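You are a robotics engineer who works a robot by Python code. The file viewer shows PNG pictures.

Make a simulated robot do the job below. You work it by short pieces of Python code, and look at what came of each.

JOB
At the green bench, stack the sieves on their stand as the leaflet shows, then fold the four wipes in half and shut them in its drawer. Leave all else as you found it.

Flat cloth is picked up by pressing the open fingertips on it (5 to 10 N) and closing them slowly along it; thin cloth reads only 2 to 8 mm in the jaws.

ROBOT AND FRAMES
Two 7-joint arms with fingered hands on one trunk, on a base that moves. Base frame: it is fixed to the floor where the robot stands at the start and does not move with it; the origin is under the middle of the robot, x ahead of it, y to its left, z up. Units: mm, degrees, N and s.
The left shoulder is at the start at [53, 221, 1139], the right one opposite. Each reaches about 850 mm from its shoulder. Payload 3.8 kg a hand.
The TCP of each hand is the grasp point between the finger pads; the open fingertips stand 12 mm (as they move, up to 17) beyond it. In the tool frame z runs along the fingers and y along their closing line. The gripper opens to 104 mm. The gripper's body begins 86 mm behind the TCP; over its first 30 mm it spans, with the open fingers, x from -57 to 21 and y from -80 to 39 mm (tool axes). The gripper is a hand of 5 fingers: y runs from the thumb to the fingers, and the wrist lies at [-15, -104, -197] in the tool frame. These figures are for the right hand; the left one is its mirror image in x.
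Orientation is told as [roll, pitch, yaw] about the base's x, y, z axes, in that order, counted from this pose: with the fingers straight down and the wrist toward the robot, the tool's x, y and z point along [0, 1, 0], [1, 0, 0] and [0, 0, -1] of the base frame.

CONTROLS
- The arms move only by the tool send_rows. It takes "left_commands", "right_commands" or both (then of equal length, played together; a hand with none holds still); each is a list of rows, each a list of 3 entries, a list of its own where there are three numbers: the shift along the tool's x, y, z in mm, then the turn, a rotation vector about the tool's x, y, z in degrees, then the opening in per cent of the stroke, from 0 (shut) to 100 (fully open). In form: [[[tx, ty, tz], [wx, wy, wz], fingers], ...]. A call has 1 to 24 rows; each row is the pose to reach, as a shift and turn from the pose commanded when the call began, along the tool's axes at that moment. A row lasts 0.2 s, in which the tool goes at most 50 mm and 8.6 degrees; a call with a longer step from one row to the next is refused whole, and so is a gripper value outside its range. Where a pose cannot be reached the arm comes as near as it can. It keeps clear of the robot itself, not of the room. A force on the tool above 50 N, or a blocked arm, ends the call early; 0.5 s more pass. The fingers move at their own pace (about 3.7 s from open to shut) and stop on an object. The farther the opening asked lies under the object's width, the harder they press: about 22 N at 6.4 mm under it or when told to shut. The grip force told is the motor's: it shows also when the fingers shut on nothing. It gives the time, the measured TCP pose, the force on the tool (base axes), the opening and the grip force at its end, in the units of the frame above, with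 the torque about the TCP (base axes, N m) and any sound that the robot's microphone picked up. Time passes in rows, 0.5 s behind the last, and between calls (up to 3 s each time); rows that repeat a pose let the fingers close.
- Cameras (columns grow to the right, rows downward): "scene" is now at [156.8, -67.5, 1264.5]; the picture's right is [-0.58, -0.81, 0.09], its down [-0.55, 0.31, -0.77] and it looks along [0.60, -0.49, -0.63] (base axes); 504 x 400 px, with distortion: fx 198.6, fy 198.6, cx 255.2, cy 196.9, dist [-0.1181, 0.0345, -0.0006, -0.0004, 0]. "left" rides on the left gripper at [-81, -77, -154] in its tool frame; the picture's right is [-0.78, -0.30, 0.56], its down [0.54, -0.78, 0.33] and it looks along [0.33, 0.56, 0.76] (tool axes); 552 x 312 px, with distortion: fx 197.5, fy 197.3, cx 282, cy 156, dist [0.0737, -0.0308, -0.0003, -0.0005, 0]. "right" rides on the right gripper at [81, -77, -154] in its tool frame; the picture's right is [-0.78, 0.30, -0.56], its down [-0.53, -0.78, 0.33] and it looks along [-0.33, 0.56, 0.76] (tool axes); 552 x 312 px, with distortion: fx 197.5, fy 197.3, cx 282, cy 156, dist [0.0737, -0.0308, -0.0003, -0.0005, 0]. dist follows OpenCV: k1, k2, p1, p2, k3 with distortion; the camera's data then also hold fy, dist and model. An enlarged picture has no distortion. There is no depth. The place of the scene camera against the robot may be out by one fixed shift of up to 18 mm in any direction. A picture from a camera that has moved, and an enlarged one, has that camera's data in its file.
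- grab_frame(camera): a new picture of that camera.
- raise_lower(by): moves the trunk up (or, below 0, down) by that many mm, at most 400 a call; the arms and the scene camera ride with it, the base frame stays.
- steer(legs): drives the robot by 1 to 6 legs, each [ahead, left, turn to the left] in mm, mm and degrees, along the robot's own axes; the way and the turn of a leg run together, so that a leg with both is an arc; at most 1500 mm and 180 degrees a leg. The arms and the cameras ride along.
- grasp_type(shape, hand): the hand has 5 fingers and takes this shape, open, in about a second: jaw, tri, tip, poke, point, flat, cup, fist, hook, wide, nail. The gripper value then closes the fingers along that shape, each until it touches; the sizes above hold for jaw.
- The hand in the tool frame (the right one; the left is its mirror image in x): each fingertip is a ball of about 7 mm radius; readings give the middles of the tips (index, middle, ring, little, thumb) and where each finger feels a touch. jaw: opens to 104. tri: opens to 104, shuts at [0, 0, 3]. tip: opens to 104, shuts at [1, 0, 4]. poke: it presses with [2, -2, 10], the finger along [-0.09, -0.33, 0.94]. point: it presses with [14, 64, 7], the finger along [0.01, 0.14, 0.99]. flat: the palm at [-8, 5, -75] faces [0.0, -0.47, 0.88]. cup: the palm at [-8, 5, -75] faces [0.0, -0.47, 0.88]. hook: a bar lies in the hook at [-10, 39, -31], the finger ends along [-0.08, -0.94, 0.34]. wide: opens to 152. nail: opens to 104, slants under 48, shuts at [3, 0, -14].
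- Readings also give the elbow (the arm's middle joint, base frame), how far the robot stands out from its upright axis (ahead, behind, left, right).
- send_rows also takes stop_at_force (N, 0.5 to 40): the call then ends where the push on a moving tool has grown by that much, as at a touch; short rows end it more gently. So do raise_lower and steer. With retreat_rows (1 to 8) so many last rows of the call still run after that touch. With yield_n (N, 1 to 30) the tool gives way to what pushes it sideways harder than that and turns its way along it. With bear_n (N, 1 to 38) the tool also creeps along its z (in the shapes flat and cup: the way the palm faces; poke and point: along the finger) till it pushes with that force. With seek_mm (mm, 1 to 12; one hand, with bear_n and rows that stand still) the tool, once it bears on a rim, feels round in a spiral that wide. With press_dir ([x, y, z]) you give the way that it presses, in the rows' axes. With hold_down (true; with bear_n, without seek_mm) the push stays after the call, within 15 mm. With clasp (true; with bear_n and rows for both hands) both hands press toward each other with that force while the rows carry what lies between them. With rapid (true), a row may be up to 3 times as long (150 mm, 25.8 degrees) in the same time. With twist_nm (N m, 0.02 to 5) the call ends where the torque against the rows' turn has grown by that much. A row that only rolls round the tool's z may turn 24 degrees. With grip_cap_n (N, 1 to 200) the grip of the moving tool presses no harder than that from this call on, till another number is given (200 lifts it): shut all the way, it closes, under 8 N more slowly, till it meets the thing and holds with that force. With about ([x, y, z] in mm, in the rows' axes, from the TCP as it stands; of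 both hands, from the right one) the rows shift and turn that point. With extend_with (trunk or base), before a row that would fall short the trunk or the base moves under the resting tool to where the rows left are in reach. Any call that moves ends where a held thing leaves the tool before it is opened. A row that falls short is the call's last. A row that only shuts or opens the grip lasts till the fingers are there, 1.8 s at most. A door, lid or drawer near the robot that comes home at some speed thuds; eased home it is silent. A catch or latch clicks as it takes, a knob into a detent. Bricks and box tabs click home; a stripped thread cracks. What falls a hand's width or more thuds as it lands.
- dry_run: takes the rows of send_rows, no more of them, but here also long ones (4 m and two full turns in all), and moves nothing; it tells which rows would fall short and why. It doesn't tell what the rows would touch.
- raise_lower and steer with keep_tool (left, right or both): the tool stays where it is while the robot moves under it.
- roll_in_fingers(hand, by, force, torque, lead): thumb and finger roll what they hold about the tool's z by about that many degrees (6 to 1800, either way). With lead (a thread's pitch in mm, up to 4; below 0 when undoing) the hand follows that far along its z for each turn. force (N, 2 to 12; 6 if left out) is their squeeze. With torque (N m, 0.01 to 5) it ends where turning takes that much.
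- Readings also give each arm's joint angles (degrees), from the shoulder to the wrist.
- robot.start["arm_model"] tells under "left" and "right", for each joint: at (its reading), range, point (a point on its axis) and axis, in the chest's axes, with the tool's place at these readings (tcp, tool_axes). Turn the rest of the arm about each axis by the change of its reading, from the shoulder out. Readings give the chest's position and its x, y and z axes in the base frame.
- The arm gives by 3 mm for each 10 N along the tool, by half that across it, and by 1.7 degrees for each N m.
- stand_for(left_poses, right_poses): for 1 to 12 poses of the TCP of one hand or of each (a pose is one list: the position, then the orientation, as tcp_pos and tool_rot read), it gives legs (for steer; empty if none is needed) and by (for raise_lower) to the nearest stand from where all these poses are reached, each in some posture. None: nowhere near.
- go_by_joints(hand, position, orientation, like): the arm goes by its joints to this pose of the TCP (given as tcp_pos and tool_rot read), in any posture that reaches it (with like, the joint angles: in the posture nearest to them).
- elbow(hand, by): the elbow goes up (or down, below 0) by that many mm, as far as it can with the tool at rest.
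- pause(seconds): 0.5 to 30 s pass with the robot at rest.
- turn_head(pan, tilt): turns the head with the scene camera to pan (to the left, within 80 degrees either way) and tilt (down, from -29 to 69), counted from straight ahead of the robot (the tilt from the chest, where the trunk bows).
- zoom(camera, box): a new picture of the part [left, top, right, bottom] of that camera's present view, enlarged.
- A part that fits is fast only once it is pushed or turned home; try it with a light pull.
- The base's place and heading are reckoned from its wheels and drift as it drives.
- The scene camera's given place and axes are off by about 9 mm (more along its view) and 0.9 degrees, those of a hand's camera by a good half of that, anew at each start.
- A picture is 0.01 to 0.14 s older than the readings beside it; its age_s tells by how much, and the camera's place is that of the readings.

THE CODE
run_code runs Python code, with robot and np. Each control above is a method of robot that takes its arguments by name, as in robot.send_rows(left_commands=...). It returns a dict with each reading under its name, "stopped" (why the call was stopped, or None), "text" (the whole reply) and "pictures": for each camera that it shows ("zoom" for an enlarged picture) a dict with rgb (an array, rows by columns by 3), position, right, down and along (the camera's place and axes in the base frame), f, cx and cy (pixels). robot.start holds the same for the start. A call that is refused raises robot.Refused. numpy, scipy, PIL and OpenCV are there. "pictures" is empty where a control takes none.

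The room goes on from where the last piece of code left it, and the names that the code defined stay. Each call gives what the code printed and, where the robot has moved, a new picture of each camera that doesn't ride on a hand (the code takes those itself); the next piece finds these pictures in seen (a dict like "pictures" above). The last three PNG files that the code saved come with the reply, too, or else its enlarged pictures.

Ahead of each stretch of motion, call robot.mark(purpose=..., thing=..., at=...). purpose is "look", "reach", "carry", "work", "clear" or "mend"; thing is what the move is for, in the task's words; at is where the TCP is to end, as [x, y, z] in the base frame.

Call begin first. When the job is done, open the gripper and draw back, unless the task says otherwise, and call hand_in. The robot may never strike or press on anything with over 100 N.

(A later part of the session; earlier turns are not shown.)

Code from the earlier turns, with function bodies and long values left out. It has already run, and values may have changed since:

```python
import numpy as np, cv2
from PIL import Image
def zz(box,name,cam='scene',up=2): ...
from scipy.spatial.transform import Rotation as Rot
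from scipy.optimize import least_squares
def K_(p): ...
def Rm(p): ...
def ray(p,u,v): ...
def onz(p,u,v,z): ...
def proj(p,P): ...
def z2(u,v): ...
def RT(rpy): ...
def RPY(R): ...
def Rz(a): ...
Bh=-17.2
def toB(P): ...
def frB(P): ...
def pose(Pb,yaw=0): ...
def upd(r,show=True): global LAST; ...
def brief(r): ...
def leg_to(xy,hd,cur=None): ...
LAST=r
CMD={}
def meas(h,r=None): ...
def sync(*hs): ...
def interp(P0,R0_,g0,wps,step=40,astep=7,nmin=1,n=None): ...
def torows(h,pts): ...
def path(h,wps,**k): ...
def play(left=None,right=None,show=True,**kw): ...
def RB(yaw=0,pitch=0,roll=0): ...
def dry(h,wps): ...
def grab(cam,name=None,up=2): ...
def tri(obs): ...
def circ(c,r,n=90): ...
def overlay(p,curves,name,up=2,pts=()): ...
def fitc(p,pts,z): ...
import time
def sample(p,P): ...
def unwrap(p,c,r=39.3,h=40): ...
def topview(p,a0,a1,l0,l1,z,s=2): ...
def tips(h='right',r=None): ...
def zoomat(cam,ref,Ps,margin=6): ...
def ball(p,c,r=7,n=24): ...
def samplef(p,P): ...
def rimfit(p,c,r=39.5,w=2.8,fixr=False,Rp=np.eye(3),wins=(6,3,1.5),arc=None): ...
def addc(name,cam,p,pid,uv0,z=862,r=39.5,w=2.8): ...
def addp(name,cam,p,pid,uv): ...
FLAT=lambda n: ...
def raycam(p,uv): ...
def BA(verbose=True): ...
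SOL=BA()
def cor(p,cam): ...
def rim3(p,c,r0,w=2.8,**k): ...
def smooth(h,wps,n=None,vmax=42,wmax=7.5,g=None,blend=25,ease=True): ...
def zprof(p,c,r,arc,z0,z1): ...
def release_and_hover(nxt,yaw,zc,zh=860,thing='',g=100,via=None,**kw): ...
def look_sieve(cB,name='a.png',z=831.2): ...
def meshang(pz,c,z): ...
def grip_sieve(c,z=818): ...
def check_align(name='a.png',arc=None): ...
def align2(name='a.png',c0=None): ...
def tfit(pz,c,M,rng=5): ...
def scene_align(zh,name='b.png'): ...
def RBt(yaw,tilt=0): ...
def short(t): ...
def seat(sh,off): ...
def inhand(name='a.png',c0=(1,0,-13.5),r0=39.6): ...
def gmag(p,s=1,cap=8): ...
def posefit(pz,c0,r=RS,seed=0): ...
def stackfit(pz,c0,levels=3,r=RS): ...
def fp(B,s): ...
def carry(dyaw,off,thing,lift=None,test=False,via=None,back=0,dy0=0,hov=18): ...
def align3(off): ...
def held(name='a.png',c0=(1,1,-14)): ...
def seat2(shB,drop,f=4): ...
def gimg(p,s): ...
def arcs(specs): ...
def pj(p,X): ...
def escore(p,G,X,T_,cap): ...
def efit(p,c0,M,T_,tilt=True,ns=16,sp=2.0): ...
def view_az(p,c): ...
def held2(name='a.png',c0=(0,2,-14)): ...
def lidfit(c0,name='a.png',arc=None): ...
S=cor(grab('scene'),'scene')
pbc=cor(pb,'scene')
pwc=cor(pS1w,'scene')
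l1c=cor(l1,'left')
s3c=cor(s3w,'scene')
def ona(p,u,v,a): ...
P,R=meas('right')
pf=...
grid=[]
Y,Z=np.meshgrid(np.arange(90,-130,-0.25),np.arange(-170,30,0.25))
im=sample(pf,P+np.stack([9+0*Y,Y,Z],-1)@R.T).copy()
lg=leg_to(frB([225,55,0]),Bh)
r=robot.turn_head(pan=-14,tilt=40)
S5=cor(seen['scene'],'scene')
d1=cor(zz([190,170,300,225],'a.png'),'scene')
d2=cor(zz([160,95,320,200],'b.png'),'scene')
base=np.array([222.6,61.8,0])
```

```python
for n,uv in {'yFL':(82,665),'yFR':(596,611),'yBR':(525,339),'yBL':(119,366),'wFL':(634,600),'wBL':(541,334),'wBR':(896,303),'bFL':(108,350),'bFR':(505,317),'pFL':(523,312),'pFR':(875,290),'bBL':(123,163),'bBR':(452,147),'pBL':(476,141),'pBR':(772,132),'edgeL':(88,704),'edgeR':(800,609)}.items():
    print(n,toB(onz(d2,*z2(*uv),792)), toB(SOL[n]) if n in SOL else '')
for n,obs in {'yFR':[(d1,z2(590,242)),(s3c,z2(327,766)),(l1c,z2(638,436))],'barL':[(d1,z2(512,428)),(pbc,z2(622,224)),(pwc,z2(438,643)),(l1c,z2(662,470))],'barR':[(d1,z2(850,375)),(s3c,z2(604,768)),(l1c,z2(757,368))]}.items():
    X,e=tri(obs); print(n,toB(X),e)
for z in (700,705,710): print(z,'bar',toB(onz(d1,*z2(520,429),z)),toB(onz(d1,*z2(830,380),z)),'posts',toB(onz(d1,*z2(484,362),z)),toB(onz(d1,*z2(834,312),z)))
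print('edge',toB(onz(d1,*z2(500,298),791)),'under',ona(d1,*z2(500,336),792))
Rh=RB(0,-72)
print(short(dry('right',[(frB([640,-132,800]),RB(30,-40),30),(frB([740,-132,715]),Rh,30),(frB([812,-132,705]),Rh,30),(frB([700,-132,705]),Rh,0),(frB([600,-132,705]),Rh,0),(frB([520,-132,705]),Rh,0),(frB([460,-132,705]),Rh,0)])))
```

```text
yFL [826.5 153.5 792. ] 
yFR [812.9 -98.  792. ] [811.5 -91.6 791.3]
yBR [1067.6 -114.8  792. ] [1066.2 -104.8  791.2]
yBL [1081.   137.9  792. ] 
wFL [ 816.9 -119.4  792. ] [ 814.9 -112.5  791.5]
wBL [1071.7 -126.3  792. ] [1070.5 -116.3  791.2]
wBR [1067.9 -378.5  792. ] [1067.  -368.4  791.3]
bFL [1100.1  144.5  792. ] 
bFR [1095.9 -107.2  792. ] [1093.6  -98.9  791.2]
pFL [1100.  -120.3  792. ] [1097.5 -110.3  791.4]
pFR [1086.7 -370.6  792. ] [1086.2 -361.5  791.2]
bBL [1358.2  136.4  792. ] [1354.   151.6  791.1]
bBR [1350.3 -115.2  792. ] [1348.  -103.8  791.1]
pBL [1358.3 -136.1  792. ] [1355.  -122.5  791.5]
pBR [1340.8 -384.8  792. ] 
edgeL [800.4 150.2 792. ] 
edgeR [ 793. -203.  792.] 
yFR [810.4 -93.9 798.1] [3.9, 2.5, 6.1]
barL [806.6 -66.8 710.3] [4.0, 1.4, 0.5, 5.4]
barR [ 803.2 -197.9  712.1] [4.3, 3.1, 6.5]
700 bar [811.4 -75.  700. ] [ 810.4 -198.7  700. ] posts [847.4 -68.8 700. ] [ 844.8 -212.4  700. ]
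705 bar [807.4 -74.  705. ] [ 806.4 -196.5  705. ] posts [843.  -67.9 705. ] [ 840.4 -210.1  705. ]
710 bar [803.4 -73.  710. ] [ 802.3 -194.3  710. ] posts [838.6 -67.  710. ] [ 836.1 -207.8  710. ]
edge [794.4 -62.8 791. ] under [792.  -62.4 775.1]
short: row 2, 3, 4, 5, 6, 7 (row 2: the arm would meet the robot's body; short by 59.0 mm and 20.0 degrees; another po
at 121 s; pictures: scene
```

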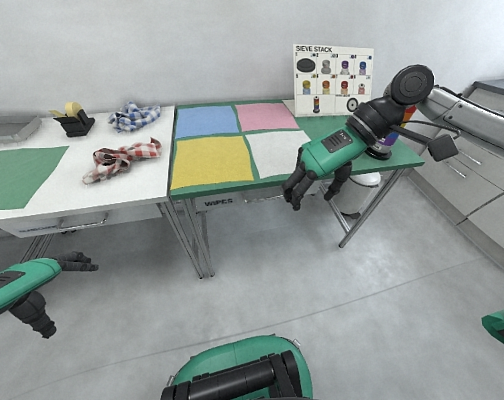

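```python
AM=robot.start['arm_model']
def fk(h,q,r=None,links=False):
    r=r or LAST; m=AM[h]; Rr=np.eye(3); t=np.zeros(3); pts=[]
    for i in range(7):
        a=np.array(m['axis'][i]); p=np.array(m['point'][i]); pts.append(Rr@p+t)
        E=Rot.from_rotvec(a/np.linalg.norm(a)*np.radians(q[i]-m['at'][i])).as_matrix()
        t=Rr@(p-E@p)+t; Rr=Rr@E
    C=np.array(r['chest axes']).T; o=np.array(r['chest position'])
    P=o+C@(Rr@np.array(m['tcp'])+t); R=C@Rr@np.array(m['tool_axes']).T
    return (P,R,[o+C@x for x in pts]) if links else (P,R)
P,R=fk('right',LAST['right_joint angles']); print(P,LAST['right_tcp_pos'],RPY(R))
def ik(h,P,R,q0=None,n=20,r=None,seed=0):
    rg=np.array(AM[h]['range']); rng=np.random.default_rng(seed); out=[]
    for i in range(n):
        x=np.clip(q0,rg[:,0]+3,rg[:,1]-3) if (q0 is not None and i==0) else rg[:,0]+3+(rg[:,1]-rg[:,0]-6)*rng.random(7)
        def f(q):
            p,Rq=fk(h,q,r); return np.r_[p-P,5*Rot.from_matrix(Rq@R.T).as_rotvec(degrees=True)]
        s=least_squares(f,x,bounds=(rg[:,0]+2,rg[:,1]-2),max_nfev=60)
        if s.cost<0.5: out.append(s.x)
    return out
t0=time.time()
for a in (812,520):
  for q in sorted(ik('right',frB([a,-132,705]),Rh,n=14),key=lambda q:q[1]):
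    print(a,q.round(0),toB(fk('right',q,links=True)[2][3])-base)
print(time.time()-t0)
print(dry('right',[(frB([640,-132,800]),RB(30,-40),30),(frB([740,-132,715]),Rh,30),(frB([812,-132,705]),Rh,30)]))
```

```text
[ 528.  -323.6  938. ] [528.1, -323.3, 937.7] [ 0.3  0.  73.1]
812 [  16.  -21.   32.   63.  133.  -53. -160.] [ 110.9 -133.7  856.2]
812 [10. -5.  5. 63. -9. 46.  3.] [  89.6 -198.9  839.8]
812 [10.  1. -4. 63.  5. 45. -4.] [  89.3 -224.5  838.8]
812 [  20.   23.  -44.   63. -121.  -57.  153.] [ 127.7 -317.1  862.2]
812 [  58.   29. -117.   63.  118.   88.  -28.] [ 247.6 -340.2  942.9]
520 [-36. -21.  16.  95. -28.  67.  18.] [-120.6 -125.5  915.9]
520 [ -36.  -21.   15.   95.  153.  -66. -162.] [-121.6 -127.1  915.9]
520 [ -37.  -18.   13.   95.  155.  -66. -164.] [-125.8 -136.6  915.5]
520 [-38. -15.  10.  95. -20.  64.  12.] [-131.8 -152.9  914.7]
520 [ -17.   42.  -52.   95. -122.  -83.  140.] [ -30.8 -399.5  912.4]
520 [ -11.   45.  -60.   95. -117.  -87.  138.] [  -9.3 -409.2  913.1]
520 [  27.   47. -109.   95.   87.  110.  -48.] [ 110.7 -418.1  918.8]
520 [  4.  48. -79.  95.  73.  96. -46.] [  39.2 -421.5  915.1]
2.2880682945251465
right hand would fall short: row 2, 3 (row 2: the arm would meet the robot's body; short by 59.0 mm and 20.0 degrees; another posture of the arm reaches the last pose; with extend_with the robot looks for a place from which the rows are in reach)
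right fingertips at the last pose, as now bent (base frame): [[753.0, -362.0, 737.0], [748.0, -379.0, 737.0], [677.0, -374.0, 715.0], [667.0, -382.0, 715.0], [729.0, -364.0, 670.0]]
at 121 s; pictures: scene
```

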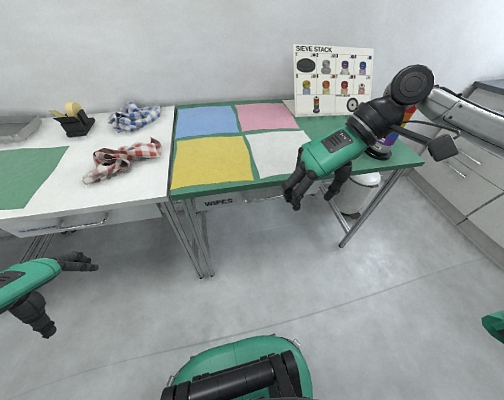

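```python
Rh=RB(0,-65); pre=frB([740,-136,708])
q0=np.array(LAST['right_joint angles'])
q1=ik('right',pre,Rh,q0=np.array([0,12,-15,80,20,35,-10.]),n=1)[0]; print(q1.round(0),toB(fk('right',q1,links=True)[2][3])-base)
for s in np.linspace(0,1,11):
    P,R,L=fk('right',q0+(q1-q0)*s,links=True); print(round(s,1),toB(P),'z',toB(R[:,2]).round(2).tolist(),'cam',toB(P+R@[81,-77,-154]),'wrist',toB(L[5]),'elbow',toB(L[3]))
```

```text
[ -7.   5.  -7.  86.  15.  34. -11.] [   1.1 -245.4  842.6]
0.0 [ 600.1 -153.   938. ] z [-0.01, -0.0, -1.0] cam [ 520.3 -230.4 1092.5] wrist [ 616.7 -257.3 1135.2] elbow [ 348.5 -441.7 1084.4]
0.1 [ 659.7 -126.2  919.5] z [0.12, 0.09, -0.99] cam [ 549.7 -202.9 1054.5] wrist [ 634.4 -249.9 1104.2] elbow [ 363.7 -429.7 1050.8]
0.2 [ 714.6 -106.   904.9] z [0.25, 0.18, -0.95] cam [ 578.6 -176.6 1017.7] wrist [ 648.1 -242.9 1068.9] elbow [ 371.7 -413.7 1015.4]
0.3 [762.4 -94.8 891.6] z [0.38, 0.24, -0.89] cam [ 605.2 -153.1  981.6] wrist [ 657.  -236.1 1029.3] elbow [ 372.4 -394.1  979.9]
0.4 [800.6 -93.4 876.7] z [0.5, 0.28, -0.82] cam [ 627.8 -133.5  945.5] wrist [ 660.3 -229.2  985.9] elbow [ 365.9 -371.1  945.8]
0.5 [ 826.7 -100.6  857.9] z [0.61, 0.27, -0.74] cam [ 644.1 -118.2  908.1] wrist [ 657.1 -221.7  939. ] elbow [ 352.7 -345.   914.7]
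0.6 [ 838.7 -113.4  833.9] z [0.71, 0.24, -0.66] cam [ 651.8 -106.3  868.8] wrist [ 646.4 -213.   889.6] elbow [ 333.7 -316.3  887.9]
0.7 [ 835.4 -127.5  805. ] z [0.79, 0.18, -0.59] cam [649.1 -96.3 827.3] wrist [ 627.4 -202.3  838.9] elbow [ 309.9 -285.3  866.6]
0.8 [ 816.9 -138.6  772.7] z [0.84, 0.11, -0.53] cam [634.5 -85.9 784.6] wrist [ 599.5 -188.9  788.5] elbow [ 282.6 -252.6  851.6]
0.9 [ 784.4 -142.4  739.5] z [0.88, 0.05, -0.47] cam [607.3 -72.8 742.5] wrist [ 562.7 -172.   740.4] elbow [ 253.4 -218.5  843.5]
1.0 [ 740. -136.  708.] z [0.91, -0.0, -0.42] cam [567.9 -55.  703.3] wrist [ 517.1 -151.   696.7] elbow [ 223.7 -183.6  842.6]
at 121 s; pictures: none, as the robot has not moved
```

```python
pull=[(frB([812,-136,706]),Rh,30),(frB([700,-136,706]),Rh,0),(frB([600,-136,706]),Rh,0),(frB([520,-136,706]),Rh,0),(frB([460,-136,706]),Rh,0)]
for name,w in {'A':[(frB([600,-150,800]),RB(0,0),30),(frB([680,-140,730]),RB(0,-45),30),(pre,Rh,30)],
 'B':[(frB([600,-150,780]),RB(-20,0),30),(frB([680,-140,730]),RB(-15,-45),30),(pre,Rh,30)],
 'C':[(frB([620,-110,800]),RB(10,-10),30),(frB([700,-100,730]),RB(-10,-50),30),(pre,Rh,30)],
 'D':[(frB([640,-136,800]),RB(10,-20),30),(pre,Rh,30)],
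 'E':[(frB([640,-136,800]),RB(20,-20),30),(pre,RB(0,-50),30)],
 'F':[(frB([600,-150,800]),RB(0,0,15),30),(frB([680,-140,730]),RB(0,-45,15),30),(pre,Rh,30)]}.items():
    print(name,dry('right',w+(pull if name!='E' else [(p,RB(0,-50),g) for p,_,g in pull])).split('right fingertips')[0])
```

```text
A every row is in reach

B every row is in reach

C every row is in reach

D every row is in reach

E every row is in reach

F every row is in reach
at 121 s; pictures: scene
```

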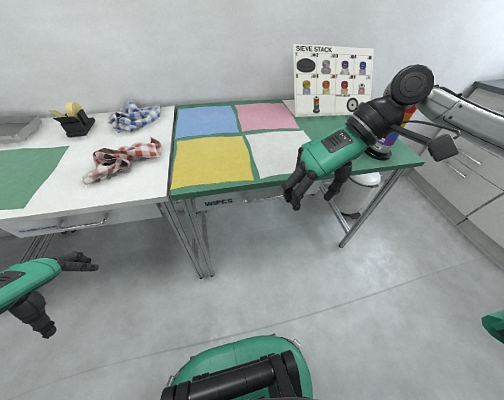

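```python
pts=smooth('right',[(frB([640,-136,800]),RB(8,-18),30),(pre,Rh,30)],vmax=40,wmax=7.8,blend=30); print(len(pts),short(dry('right',pts)))
robot.mark(purpose='reach',thing='handle of the wipes drawer',at=frB([811,-136,705]).tolist())
r=play(right=pts); print(r['right_fingertips'])
hd=cor(grab('right','a.png'),'right')
hz=cor(zoomat('right',hd,np.array([frB(x) for x in [(806,-50,706),(806,-220,706),(790,-136,795),(840,-136,640),(790,-50,795)]])),'right')
overlay(hz,[np.array([frB([806,l,706]) for l in range(-200,-60,3)]),np.array([frB([794,l,772]) for l in range(-300,60,3)])],'b.png')
d1=cor(zz([200,170,310,235],'c.png'),'scene')
```

```text
19 ok
t=125.4 stop=None
 right: B[ 740.4 -135.6  708.1] rpyB[ -0.4 -65.3   0.6] F[-0.3 -0.3 -0.5] T[-0.01, -0.03, 0.08] op29.7 g0.1 q[19.7, 41.4, -63.7, 85.8, -93.7, -64.9, 136.7] elB[ 333.9 -334.1  898.9]
  >> right joints allow a turn about the tool's z of: [150.0, -290.0]
[[9.0, 23.1, 3.5], [-8.5, 21.8, 3.6], [-25.5, -7.3, -54.9], [-36.2, -7.8, -60.8], [0.2, -23.1, 3.2]]
at 125 s; pictures: scene, a.png, b.png, c.png
```

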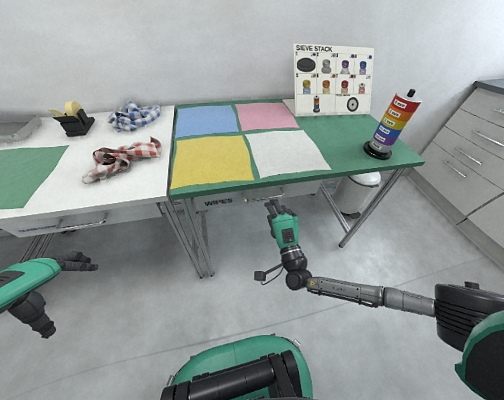

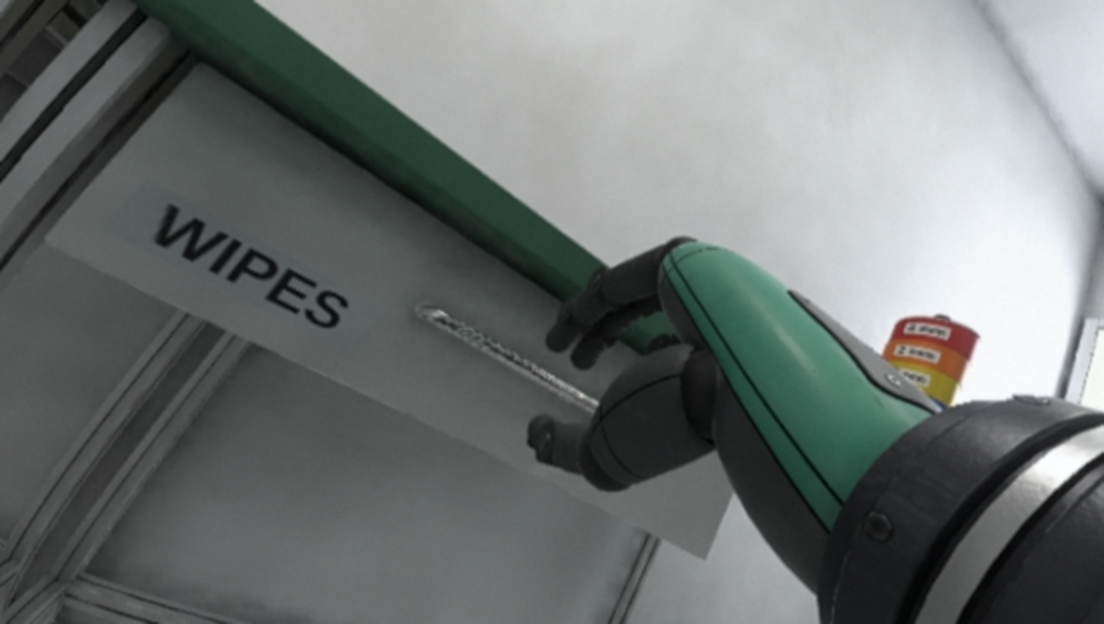

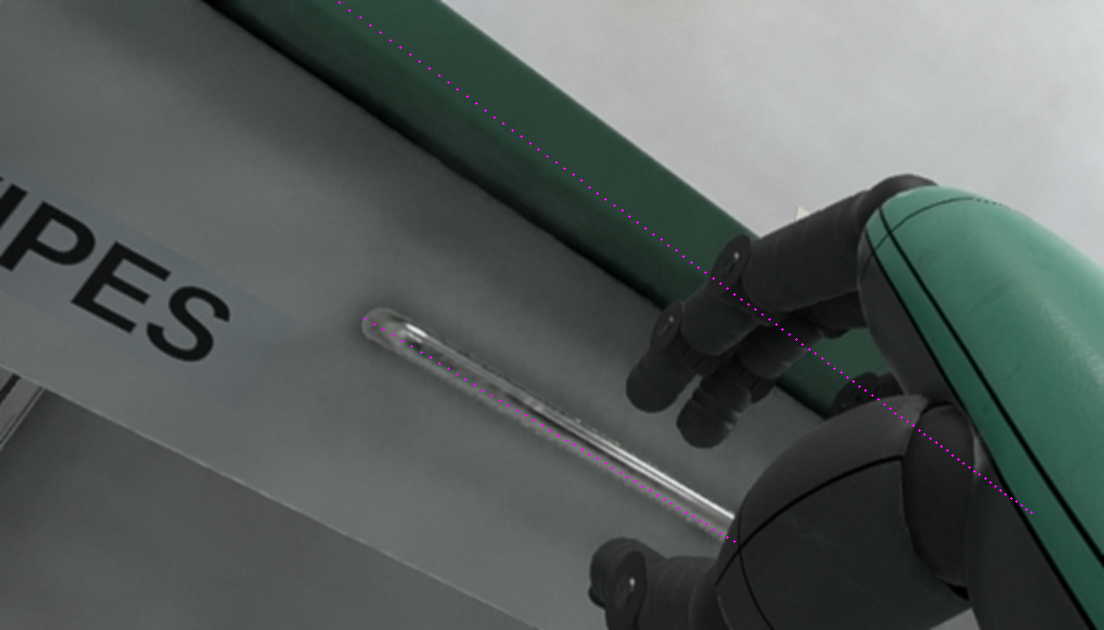

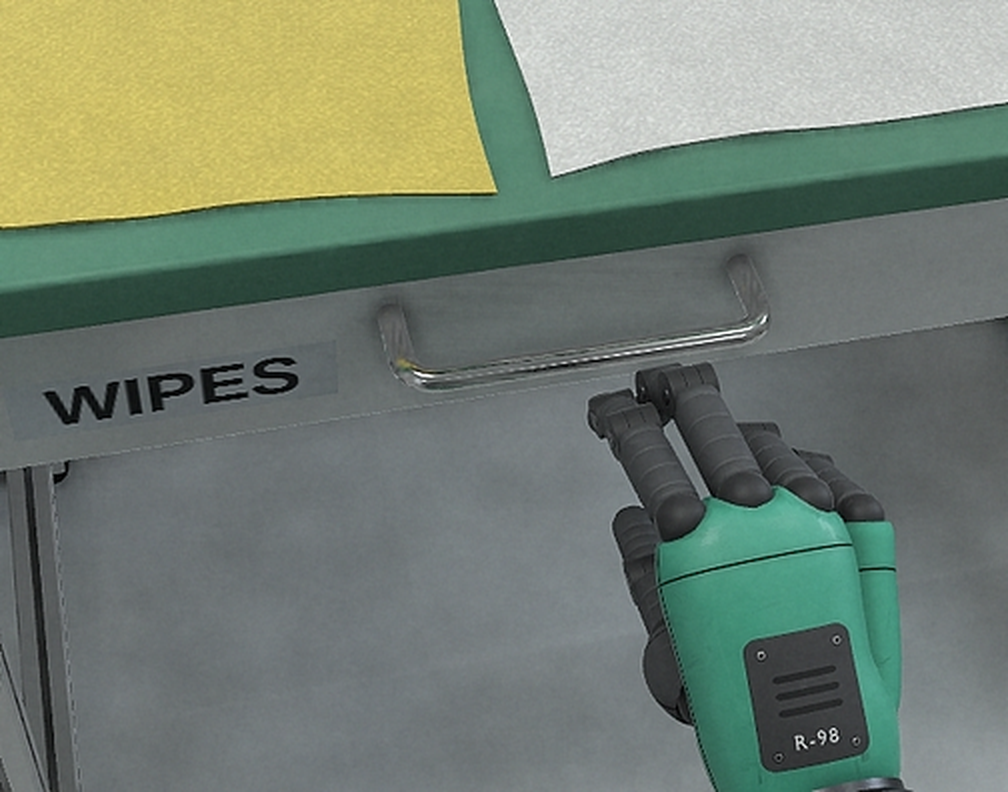

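```python
pts=[(frB([760,-136,710]),Rh,30),(frB([782,-136,709.5]),Rh,30),(frB([797,-136,708]),Rh,28),(frB([806,-136,706.5]),Rh,26),(frB([809.5,-136,706]),Rh,24)]+[(frB([809.5,-136,706]),Rh,0)]*2
r=play(right=pts,grip_cap_n=200); print(r['right_fingertips'])
hd=cor(grab('right'),'right'); P,R=meas('right')
hz=cor(zoomat('right',hd,ball(hd,P,70)),'right'); overlay(hz,[],'a.png')
```

```text
t=128.2 stop=None
 right: B[ 810.  -135.6  703.4] rpyB[ -0.4 -65.2   0.6] F[-2.9 -0.1 -6.1] T[-0.02, -0.17, 0.1] op3.1 g21.5 q[28.0, 34.3, -63.0, 72.6, -94.4, -59.0, 141.5] elB[ 372.4 -303.4  891. ]
  >> left_mean force: [0.22, 0.49, 0.13] | right_mean force: [-2.46, 0.95, -6.4] | right_touch: [-, -, -, -, [0.8, -4.4, -5.6]] | right joints allow a turn about the tool's z of: [180.0, -290.0]
[[6.8, 0.8, 2.3], [-8.9, 0.4, -0.9], [-24.7, -4.9, -64.8], [-37.0, -5.2, -70.4], [1.3, -6.0, 0.6]]
at 128 s; pictures: scene, a.png
```

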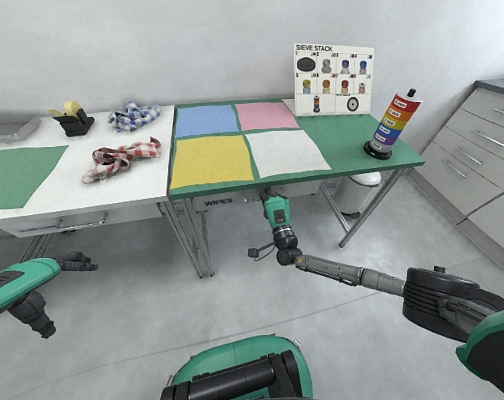

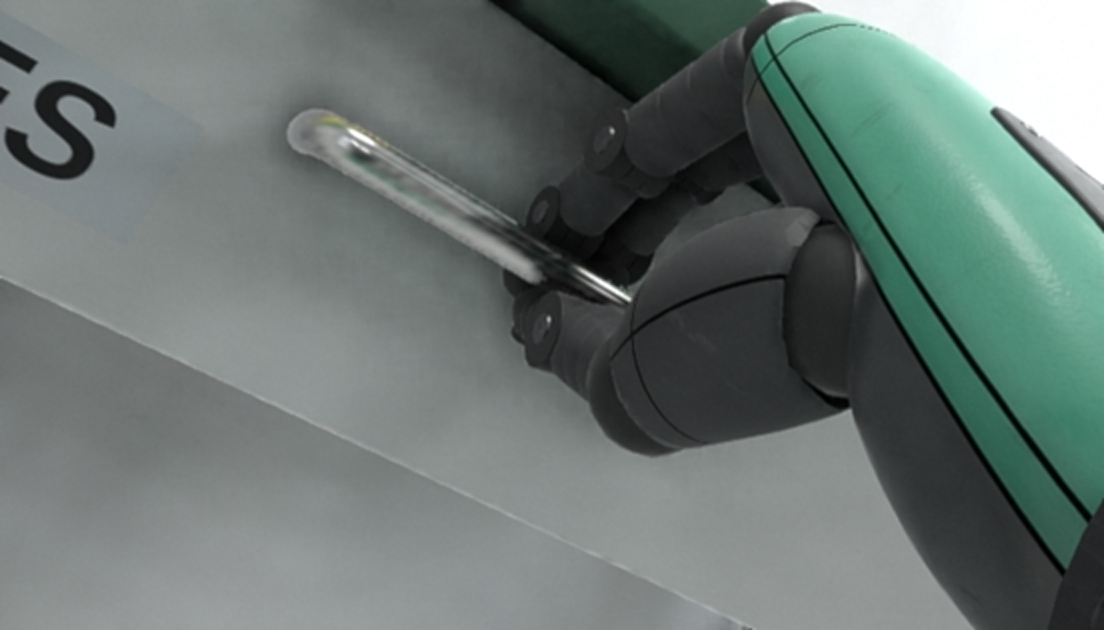

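```python
robot.mark(purpose='work',thing='pull the wipes drawer open',at=frB([500,-136,703]).tolist())
A=[807,803,797,789,778,765,750,733,716,699,682,665,650,638,630]
r=play(right=[(frB([a,-135.7,702.5]),Rh,0) for a in A]); print(r['right_fingertips'])
d1=cor(zz([170,160,340,280],'c.png'),'scene')
```

```text
t=131.6 stop=None
 right: B[ 635.2 -132.6  702.4] rpyB[ -0.2 -65.5   0.6] F[ 7.4  8.5 -0.8] T[-0.06, -0.04, 0.1] op0.7 g22.2 q[8.5, 47.4, -67.2, 95.6, -98.1, -76.0, 134.6] elB[ 286.4 -357.4  912.9]
  >> right_touch: [[2.3, 6.9, -11.4], [-11.8, 3.8, -4.9], -, -, -] | right joints allow a turn about the tool's z of: [10.0, -100.0]
[[2.2, 4.6, 3.5], [-11.7, -1.0, 1.6], [-24.7, -4.9, -64.8], [-37.0, -5.2, -70.4], [-0.5, -3.9, 0.7]]
at 132 s; pictures: scene, c.png
```

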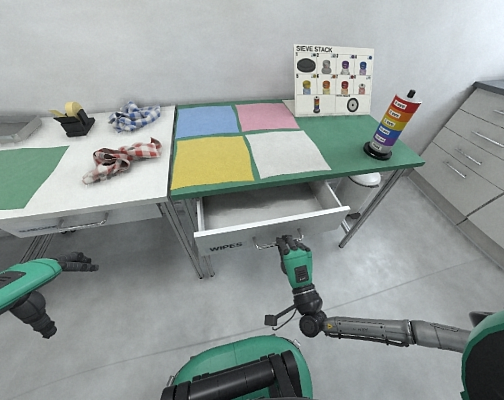

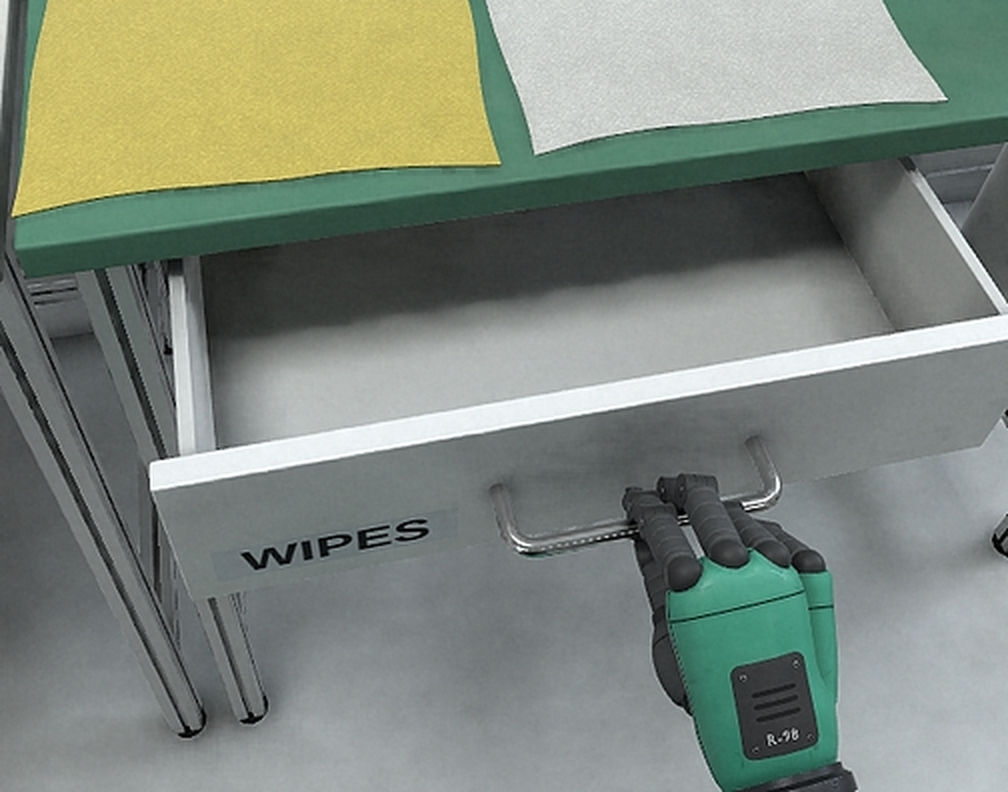

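```python
pts=[(frB([a,-131+(630-a)*0.022,702.5]),Rh,0) for a in np.arange(622,455,-8)]
print(len(pts),short(dry('right',pts)))
r=play(right=pts,stop_at_force=10); print(r['right_fingertips'])
d1=cor(zz([165,160,385,330],'c.png'),'scene')
```

```text
21 short: row 7, 8, 9, 10, 11, 12, 13, 14, 15, 16, 17, 18, 19, 20, 21 (row 7: the arm would meet the robot's body; short 
t=135.9 stop=None
 right: B[ 583.4 -130.2  700.7] rpyB[ -0.5 -65.4   0.4] F[ 7.7  0.5 -1.5] T[0.09, -0.06, 0.06] op0.0 g22.2 q[-32.1, 9.3, -9.7, 98.7, -162.0, -47.5, 165.0] elB[ 108.8 -203.1  894. ]
  >> right_touch: [[7.5, 3.6, -4.0], -, -, -, [-0.7, -2.3, -5.7]] | right hand out of reach, approached as far as the arm can: row 7 (row 7: the arm would meet the robot's body; short by 4.0 mm and 0.0 degrees) | right joints allow a turn about the tool's z of: [0.0, -150.0]
[[7.8, 3.7, 2.3], [-11.2, -1.2, 1.0], [-24.7, -4.9, -64.8], [-37.0, -5.2, -70.4], [-1.2, -2.1, 1.1]]
at 136 s; pictures: scene, c.png
```

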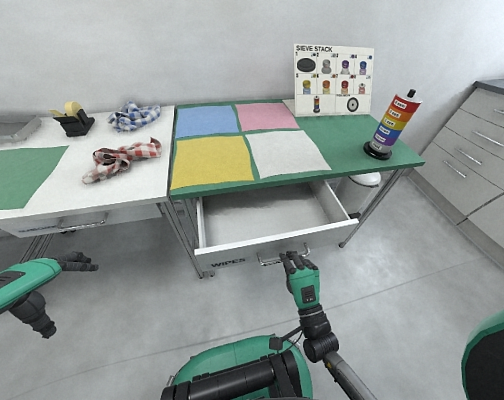

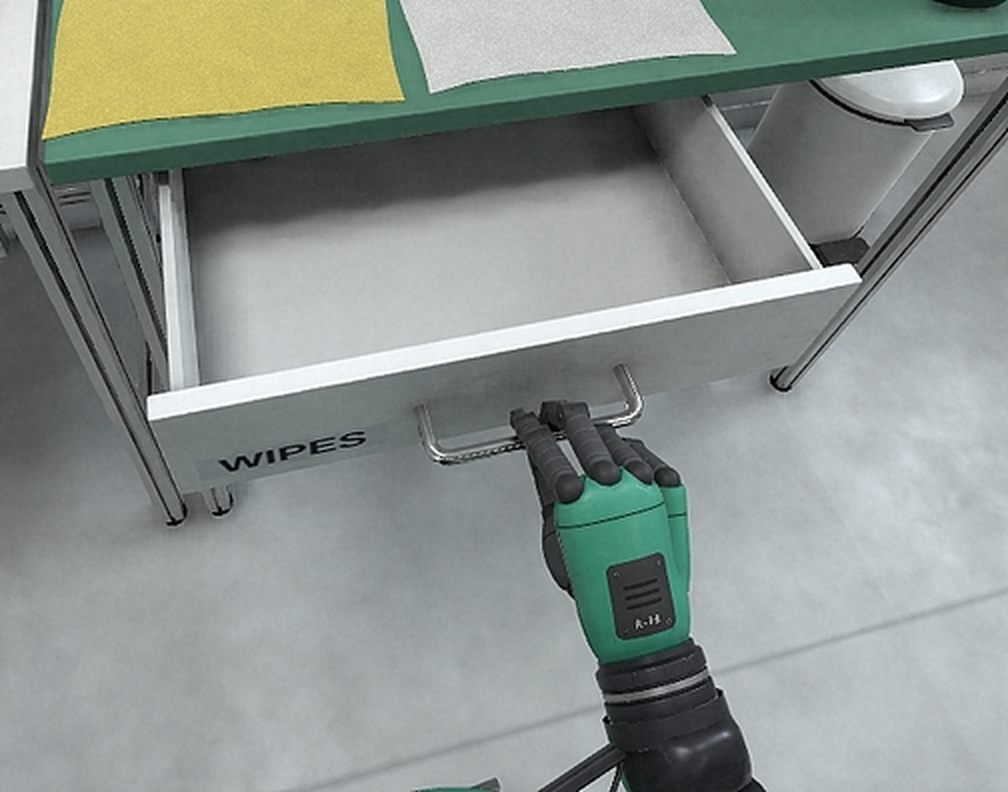

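```python
r=robot.steer(legs=[[-82,2,0]],stop_at_force=12); upd(r,False); sync()
print(r['stopped'],r['robot x, y, heading'],toB([*r['robot x, y, heading'][:2],0]),toB(r['right_tcp_pos']),toB(r['right_force']),r.get('right_touch'),r['right_opening'])
print(r['text'][-300:])
d1=cor(zz([165,150,385,330],'c.png'),'scene')
print(dry('right',[(*CMD['right'],0)])); print(tips('right'))
```

```text
None [153.7, 15.8, -16.9] [142.2  60.5   0. ] [ 500.3 -129.1  699.9] [ 6.   1.  -3.7] [[7.6, 6.3, -12.1], None, None, None, [-0.7, -0.4, -3.3]] 0.0
99.8, 894.0]
trunk travel left (down, up): [-210.0, 247.0]
robot x, y, heading: [153.7, 15.8, -16.9]
stands out: [420.0, 380.0, 500.0, 360.0]
chest position: [169.1, 12.5, 1136.2]
chest axes: [[0.9426, -0.2927, -0.161], [0.2966, 0.955, 0.0002], [0.1537, -0.0479, 0.987]]
head pan, tilt: [-13.9, 40.0]
every row is in reach
right fingertips at the last pose, as now bent (base frame): [[445.0, -266.0, 702.0], [435.0, -281.0, 698.0], [373.0, -277.0, 723.0], [365.0, -287.0, 725.0], [438.0, -272.0, 698.0]]
[[ 446.3 -266.6  701.7]
 [ 435.6 -281.5  698.3]
 [ 374.2 -276.7  722.6]
 [ 365.6 -286.9  724.7]
 [ 439.5 -272.5  697.5]]
at 139 s; pictures: scene, c.png
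```

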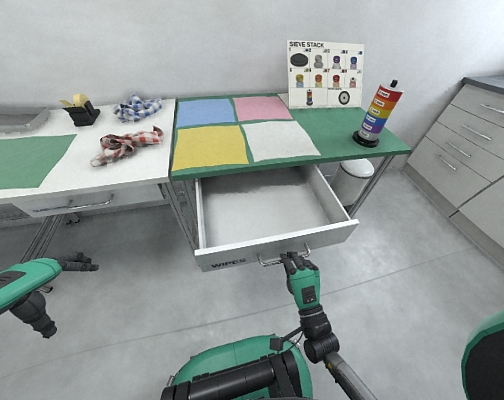

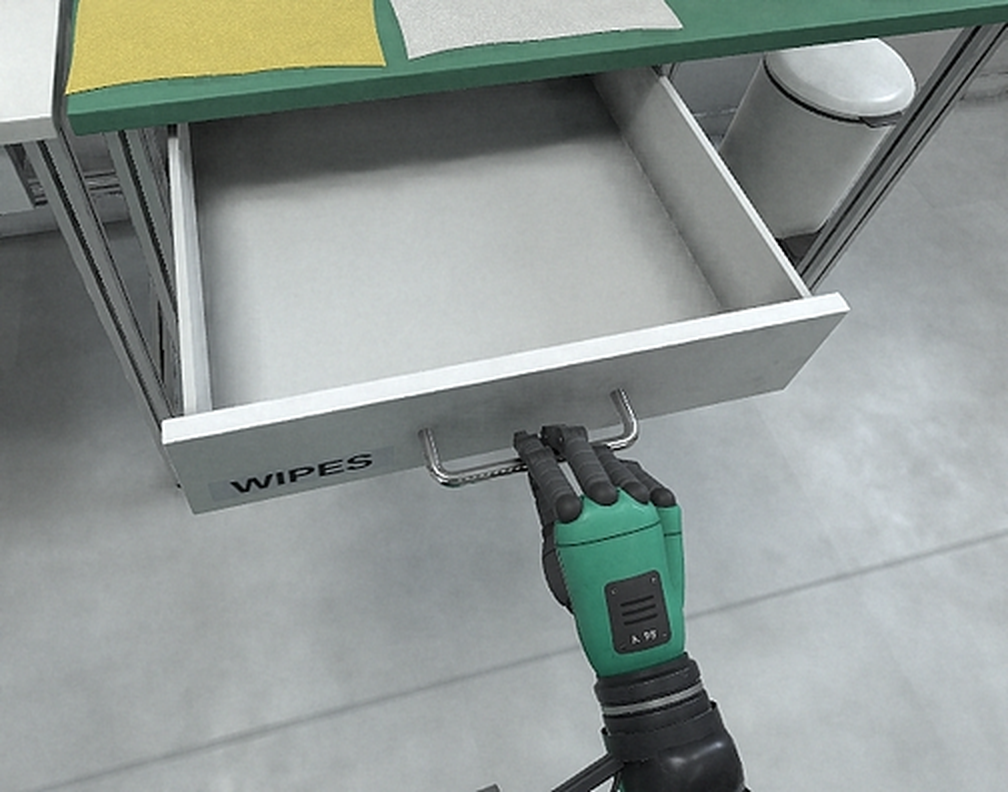

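```python
def onl(p,u,v,l):
    w=toB(ray(p,u,v)); o=toB(p['position']); return o+w*(l-o[1])/w[1]
print('bar',toB(onz(d1,*z2(455,481),707)),toB(onz(d1,*z2(625,443),707)),'posts',toB(onz(d1,*z2(427,434),707)),toB(onz(d1,*z2(618,394),707)))
print('bench edge',toB(onz(d1,*z2(72,117),791)),toB(onz(d1,*z2(1000,8),791)),'yFR',toB(onz(d1,*z2(386,65),792)),'wFR',toB(onz(d1,*z2(682,27),792)))
for z in (760,765,770):
    print(z,'panel',[toB(onz(d1,*z2(*uv),z)) for uv in [(163,440),(848,308),(161,422),(838,294)]])
    print('   walls',[toB(onz(d1,*z2(*uv),z-8)) for uv in [(183,415),(179,140),(802,297),(655,68)]])
for z in (645,655,665):
    print(z,'floor',[toB(onz(d1,*z2(*uv),z)) for uv in [(213,408),(192,130),(722,313),(594,78)]],'panel bottom',[toB(onz(d1,*z2(*uv),z-10)) for uv in [(193,514),(785,390)]])
lc=cor(grab('left','a.png'),'left'); rc=grab('right','b.png')
```

```text
bar [496.1 -72.2 707. ] [ 494.6 -192.7  707. ] posts [531.6 -62.8 707. ] [ 529.7 -203.2  707. ]
bench edge [801.3 148.3 791. ] [ 785.6 -692.6  791. ] yFR [814.1 -98.4 792. ] wFR [ 814.9 -370.5  792. ]
760 panel [array([540.8, 101. , 760. ]), array([ 531.8, -366.7,  760. ]), array([552.7, 101.5, 760. ]), array([ 543.9, -366.7,  760. ])]
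   walls [array([558.6,  89.4, 752. ]), array([801.4,  75.9, 752. ]), array([ 551.5, -345.8,  752. ]), array([ 809.5, -353.5,  752. ])]
765 panel [array([538.3, 100.2, 765. ]), array([ 529.4, -362.4,  765. ]), array([550.1, 100.7, 765. ]), array([ 541.4, -362.4,  765. ])]
   walls [array([555.9,  88.8, 757. ]), array([796.2,  75.4, 757. ]), array([ 548.9, -341.8,  757. ]), array([ 804.2, -349.4,  757. ])]
770 panel [array([535.8,  99.4, 770. ]), array([ 527. , -358.1,  770. ]), array([547.4, 100. , 770. ]), array([ 538.9, -358.1,  770. ])]
   walls [array([553.3,  88.2, 762. ]), array([790.9,  74.9, 762. ]), array([ 546.3, -337.8,  762. ]), array([ 798.9, -345.3,  762. ])]
645 floor [array([615.9,  80.4, 645. ]), array([925.3,  72.6, 645. ]), array([ 607.1, -352.5,  645. ]), array([ 920.8, -365.1,  645. ])] panel bottom [array([542.3, 102.5, 635. ]), array([ 532.4, -373.5,  635. ])]
655 floor [array([610.6,  79.5, 655. ]), array([914.6,  71.9, 655. ]), array([ 602. , -345.9,  655. ]), array([ 910.2, -358.2,  655. ])] panel bottom [array([538.4, 101.3, 645. ]), array([ 528.7, -366.6,  645. ])]
665 floor [array([605.3,  78.6, 665. ]), array([903.9,  71.1, 665. ]), array([ 596.8, -339.2,  665. ]), array([ 899.6, -351.3,  665. ])] panel bottom [array([534.4, 100.1, 655. ]), array([ 524.9, -359.7,  655. ])]
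at 139 s; pictures: a.png, b.png
```

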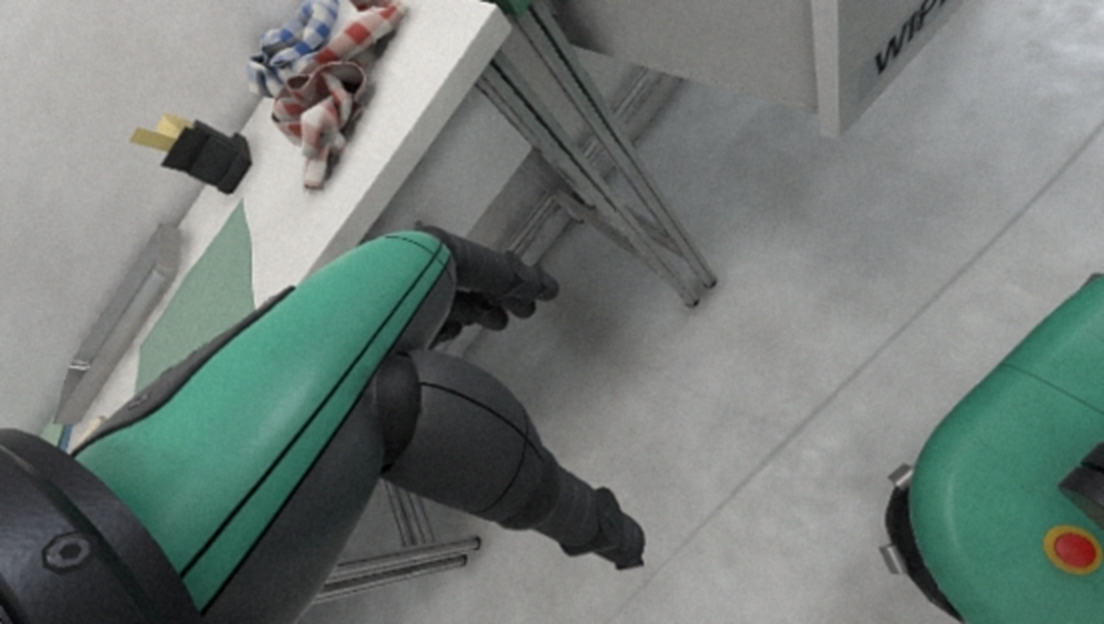

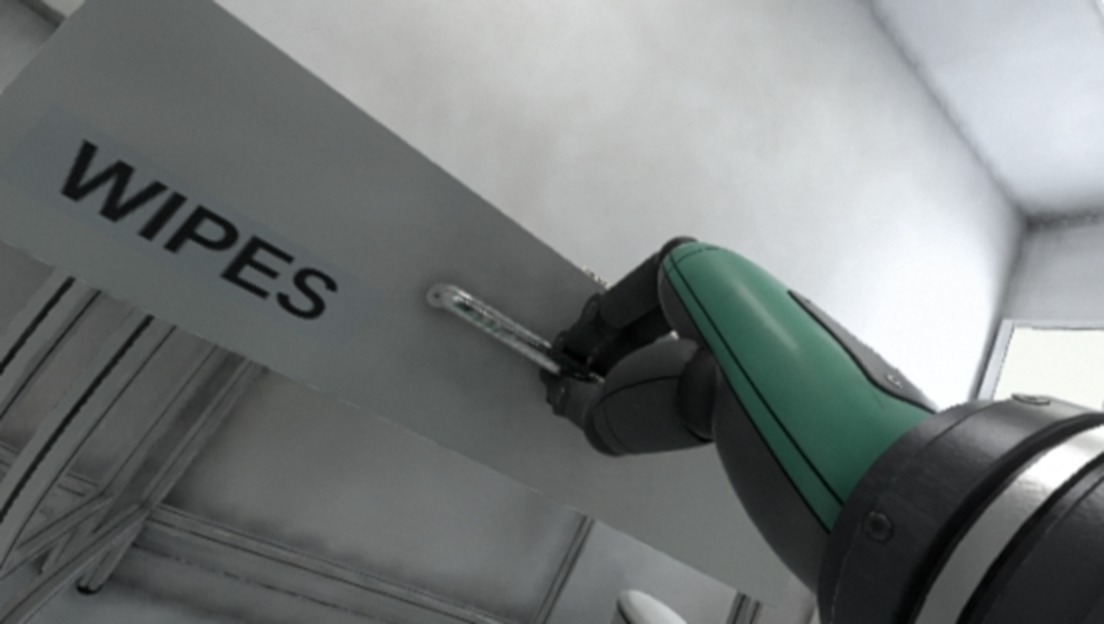

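```python
Bh=-18.3
P,R=CMD['right']; print(toB(P),toB([*LAST['robot x, y, heading'][:2],0]),toB(CMD['left'][0]))
Pb=toB(P)
R50=RB(1,-45)
for name,w in {'A':[(frB(Pb+[-8,0,7]),RB(1,-55),28),(frB(Pb+[-35,-10,35]),RB(5,-42),28),(frB([480,-130,830]),RB(15,-15),45),(frB([540,-60,885]),RB(15,0),45)],
 'B':[(frB(Pb+[-8,0,7]),RB(1,-55),28),(frB(Pb+[-35,-25,35]),RB(12,-42,0),28),(frB([480,-170,830]),RB(25,-15,0),45),(frB([540,-60,885]),RB(15,0),45)],
 'C':[(frB(Pb+[-8,0,7]),RB(1,-55),28),(frB(Pb+[-35,-25,35]),RB(0,-42,15),28),(frB([480,-170,830]),RB(0,-15,15),45),(frB([540,-60,885]),RB(15,0),45)]}.items():
    print(name,dry('right',w).split('right fingertips')[0])
```

```text
[ 502.6 -119.5  699.9] [141.   63.3   0. ] [474.9 349.7 812.8]
A right hand would fall short: row 3, 4 (row 3: joint 4 at its end (1 is at the shoulder); short by 54.0 mm and 15.0 degrees; another posture of the arm reaches the last pose; with extend_with the robot looks for a place from which the rows are in reach)

B right hand would fall short: row 3, 4 (row 3: joint 4 at its end (1 is at the shoulder); short by 44.0 mm and 13.0 degrees; another posture of the arm reaches the last pose; with extend_with the robot looks for a place from which the rows are in reach)

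C right hand would fall short: row 3, 4 (row 3: joint 4 at its end (1 is at the shoulder); short by 43.0 mm and 12.0 degrees; another posture of the arm reaches the last pose; with extend_with the robot looks for a place from which the rows are in reach)
at 139 s; pictures: scene
```

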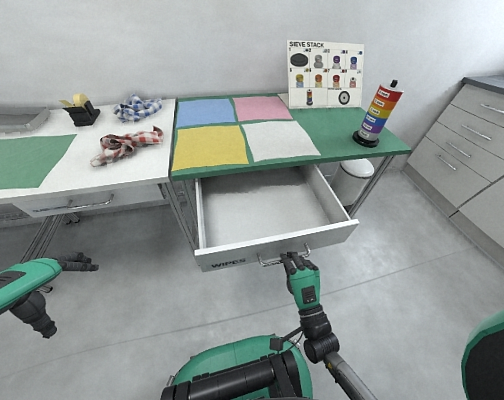

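```python
w=[(frB(Pb+[-8,0,7]),RB(1,-56),28),(frB(Pb+[-35,-5,35]),RB(3,-48),28),(frB([478,-125,800]),RB(5,-48),45)]
print(dry('right',w+[(frB([600,-80,860]),RB(10,-25),45),(frB([620,-60,880]),RB(15,0),45)]).split('right fingertips')[0])
pts=smooth('right',w,vmax=25,blend=10); t=short(dry('right',pts)); print(len(pts),t)
if t=='ok':
    robot.mark(purpose='clear',thing='let go of the drawer handle',at=w[-1][0].tolist())
    r=play(right=[(P,R,28)]+pts)
    q0=np.array(LAST['right_joint angles'])
    tgR=frB([620,-110,880])
    for q1 in ik('right',tgR,RB(15,0),q0=np.array([10,40,-30,115,20,-80,30.]),n=1):
        print(q1.round(0))
        for s in np.linspace(0,1,11):
            P_,R_,L=fk('right',q0+(q1-q0)*s,links=True); print(round(s,1),toB(P_),'cam',toB(P_+R_@[81,-77,-154]),'wrist',toB(L[5]),'elbow',toB(L[3]))
```

```text
right hand would fall short: row 4, 5 (row 4: joint 4 at its end (1 is at the shoulder); short by 82.0 mm and 14.0 degrees; another posture of the arm reaches the last pose; with extend_with the robot looks for a place from which the rows are in reach)

7 ok
t=143.8 stop=None
 right: B[ 477.2 -124.8  800.4] rpyB[ -0.5 -48.2   5.2] F[-0.  -0.3 -0.5] T[0.02, -0.03, 0.07] op44.4 g0.0 q[-52.9, 14.4, -3.1, 137.1, -135.3, -14.3, 140.8] elB[ -36.4 -231.1  972.2]
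  >> right joints allow a turn about the tool's z of: [30.0, -70.0]
[ 41.  58. -36. 128.  45. -76.  38.]
0.0 [ 477.2 -124.4  800.8] cam [304.7 -57.6 845.5] wrist [ 262.6 -157.5  854.4] elbow [ -36.3 -230.5  971.9]
0.1 [ 522.  -122.   839.1] cam [348.3 -50.9 870.4] wrist [ 301.  -148.4  861.3] elbow [  -2.6 -249.6  939.2]
0.2 [ 560.  -124.1  866.7] cam [388.3 -47.2 895.3] wrist [ 337.  -140.6  873.1] elbow [  36.2 -268.2  914.1]
0.3 [ 593.8 -125.6  882.3] cam [425.2 -45.  918.5] wrist [ 370.3 -134.2  888.8] elbow [  78.3 -286.2  897.4]
0.4 [ 623.5 -123.4  887.8] cam [458.8 -42.8 938.6] wrist [ 400.9 -129.6  907.9] elbow [ 121.8 -303.6  889.5]
0.5 [ 647.6 -116.9  886. ] cam [488.1 -39.6 955.3] wrist [ 428.5 -127.1  930. ] elbow [ 164.7 -320.2  890.5]
0.6 [ 663.5 -108.3  880.1] cam [511.6 -36.1 969.1] wrist [ 453.4 -126.9  954.7] elbow [ 205.1 -336.2  899.9]
0.7 [ 669.  -100.9  873.2] cam [527.7 -33.6 981.5] wrist [ 475.5 -129.1  981.8] elbow [ 241.4 -351.3  916.7]
0.8 [663.3 -97.8 868.9] cam [535.3 -34.3 994.6] wrist [ 494.7 -133.8 1011.3] elbow [ 271.9 -365.7  939.8]
0.9 [ 646.6 -100.9  870.2] cam [ 534.1  -40.  1011.1] wrist [ 510.7 -141.3 1043.1] elbow [ 295.6 -379.1  967.7]
1.0 [ 620. -110.  880.] cam [ 524.6  -51.7 1034. ] wrist [ 523.  -151.5 1077.2] elbow [ 311.7 -391.5  998.5]
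at 144 s; pictures: scene
```

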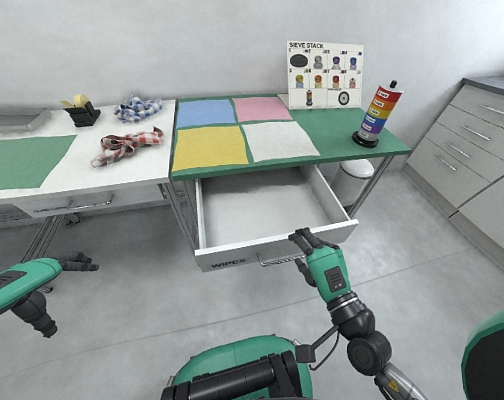

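```python
YW=14
tgR=frB([620,-166,885]); tgL=frB([620,24,885])
q1=ik('right',tgR,RB(YW,0),q0=np.array([25,40,-30,120,30,-80,35.]),n=1)[0]; print(q1.round(0))
robot.mark(purpose='reach',thing='white wipe',at=frB([946,-324,805]).tolist())
r=robot.go_by_joints(hand='right',position=tgR.tolist(),orientation=RPY(RB(YW)).tolist(),like=q1.tolist()); upd(r,False); sync('right'); print(r['stopped'],toB(r['right_tcp_pos']),r['right_joint angles'])
r=robot.grasp_type(shape='tri',hand='left'); upd(r,False); sync('left')
pts=smooth('left',[(frB([540,230,885]),RB(-18),45),(tgL,RB(-YW),45)],vmax=45); t=short(dry('left',pts)); print(len(pts),t)
if t=='ok': r=play(left=pts)
```

```text
[ 22.  50. -10. 127.  45. -82.  23.]
None [ 620.  -165.9  884.6] [21.7, 50.3, -10.1, 127.2, 45.0, -82.3, 22.6]
10 hort: row 1, 2, 3, 4 (row 1: joint 4 at its end (1 is at the shoulder); short by 12.0 mm and 0.0 degrees; another post
at 149 s; pictures: scene
```

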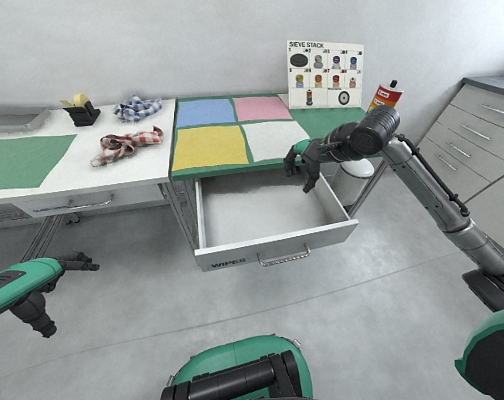

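```python
pts=smooth('left',[(frB([580,290,850]),RB(-18),45),(frB([620,150,885]),RB(-16),45),(tgL,RB(-YW),45)],vmax=45,blend=40); t=short(dry('left',pts)); print(len(pts),t)
if t=='ok': r=play(left=pts)
```

```text
11 ok
t=151.6 stop=None
 left: B[619.5  22.9 885.4] rpyB[  0.2  -0.2 -14. ] F[-0.2  0.7 -0.2] T[-0.09, -0.04, -0.05] op46.2 g0.0 q[51.0, 11.0, -52.4, 110.9, 16.5, -97.8, 44.2] elB[397.7 323.2 925.1]
  >> left joints allow a turn about the tool's z of: [210.0, -30.0]
at 152 s; pictures: scene
```

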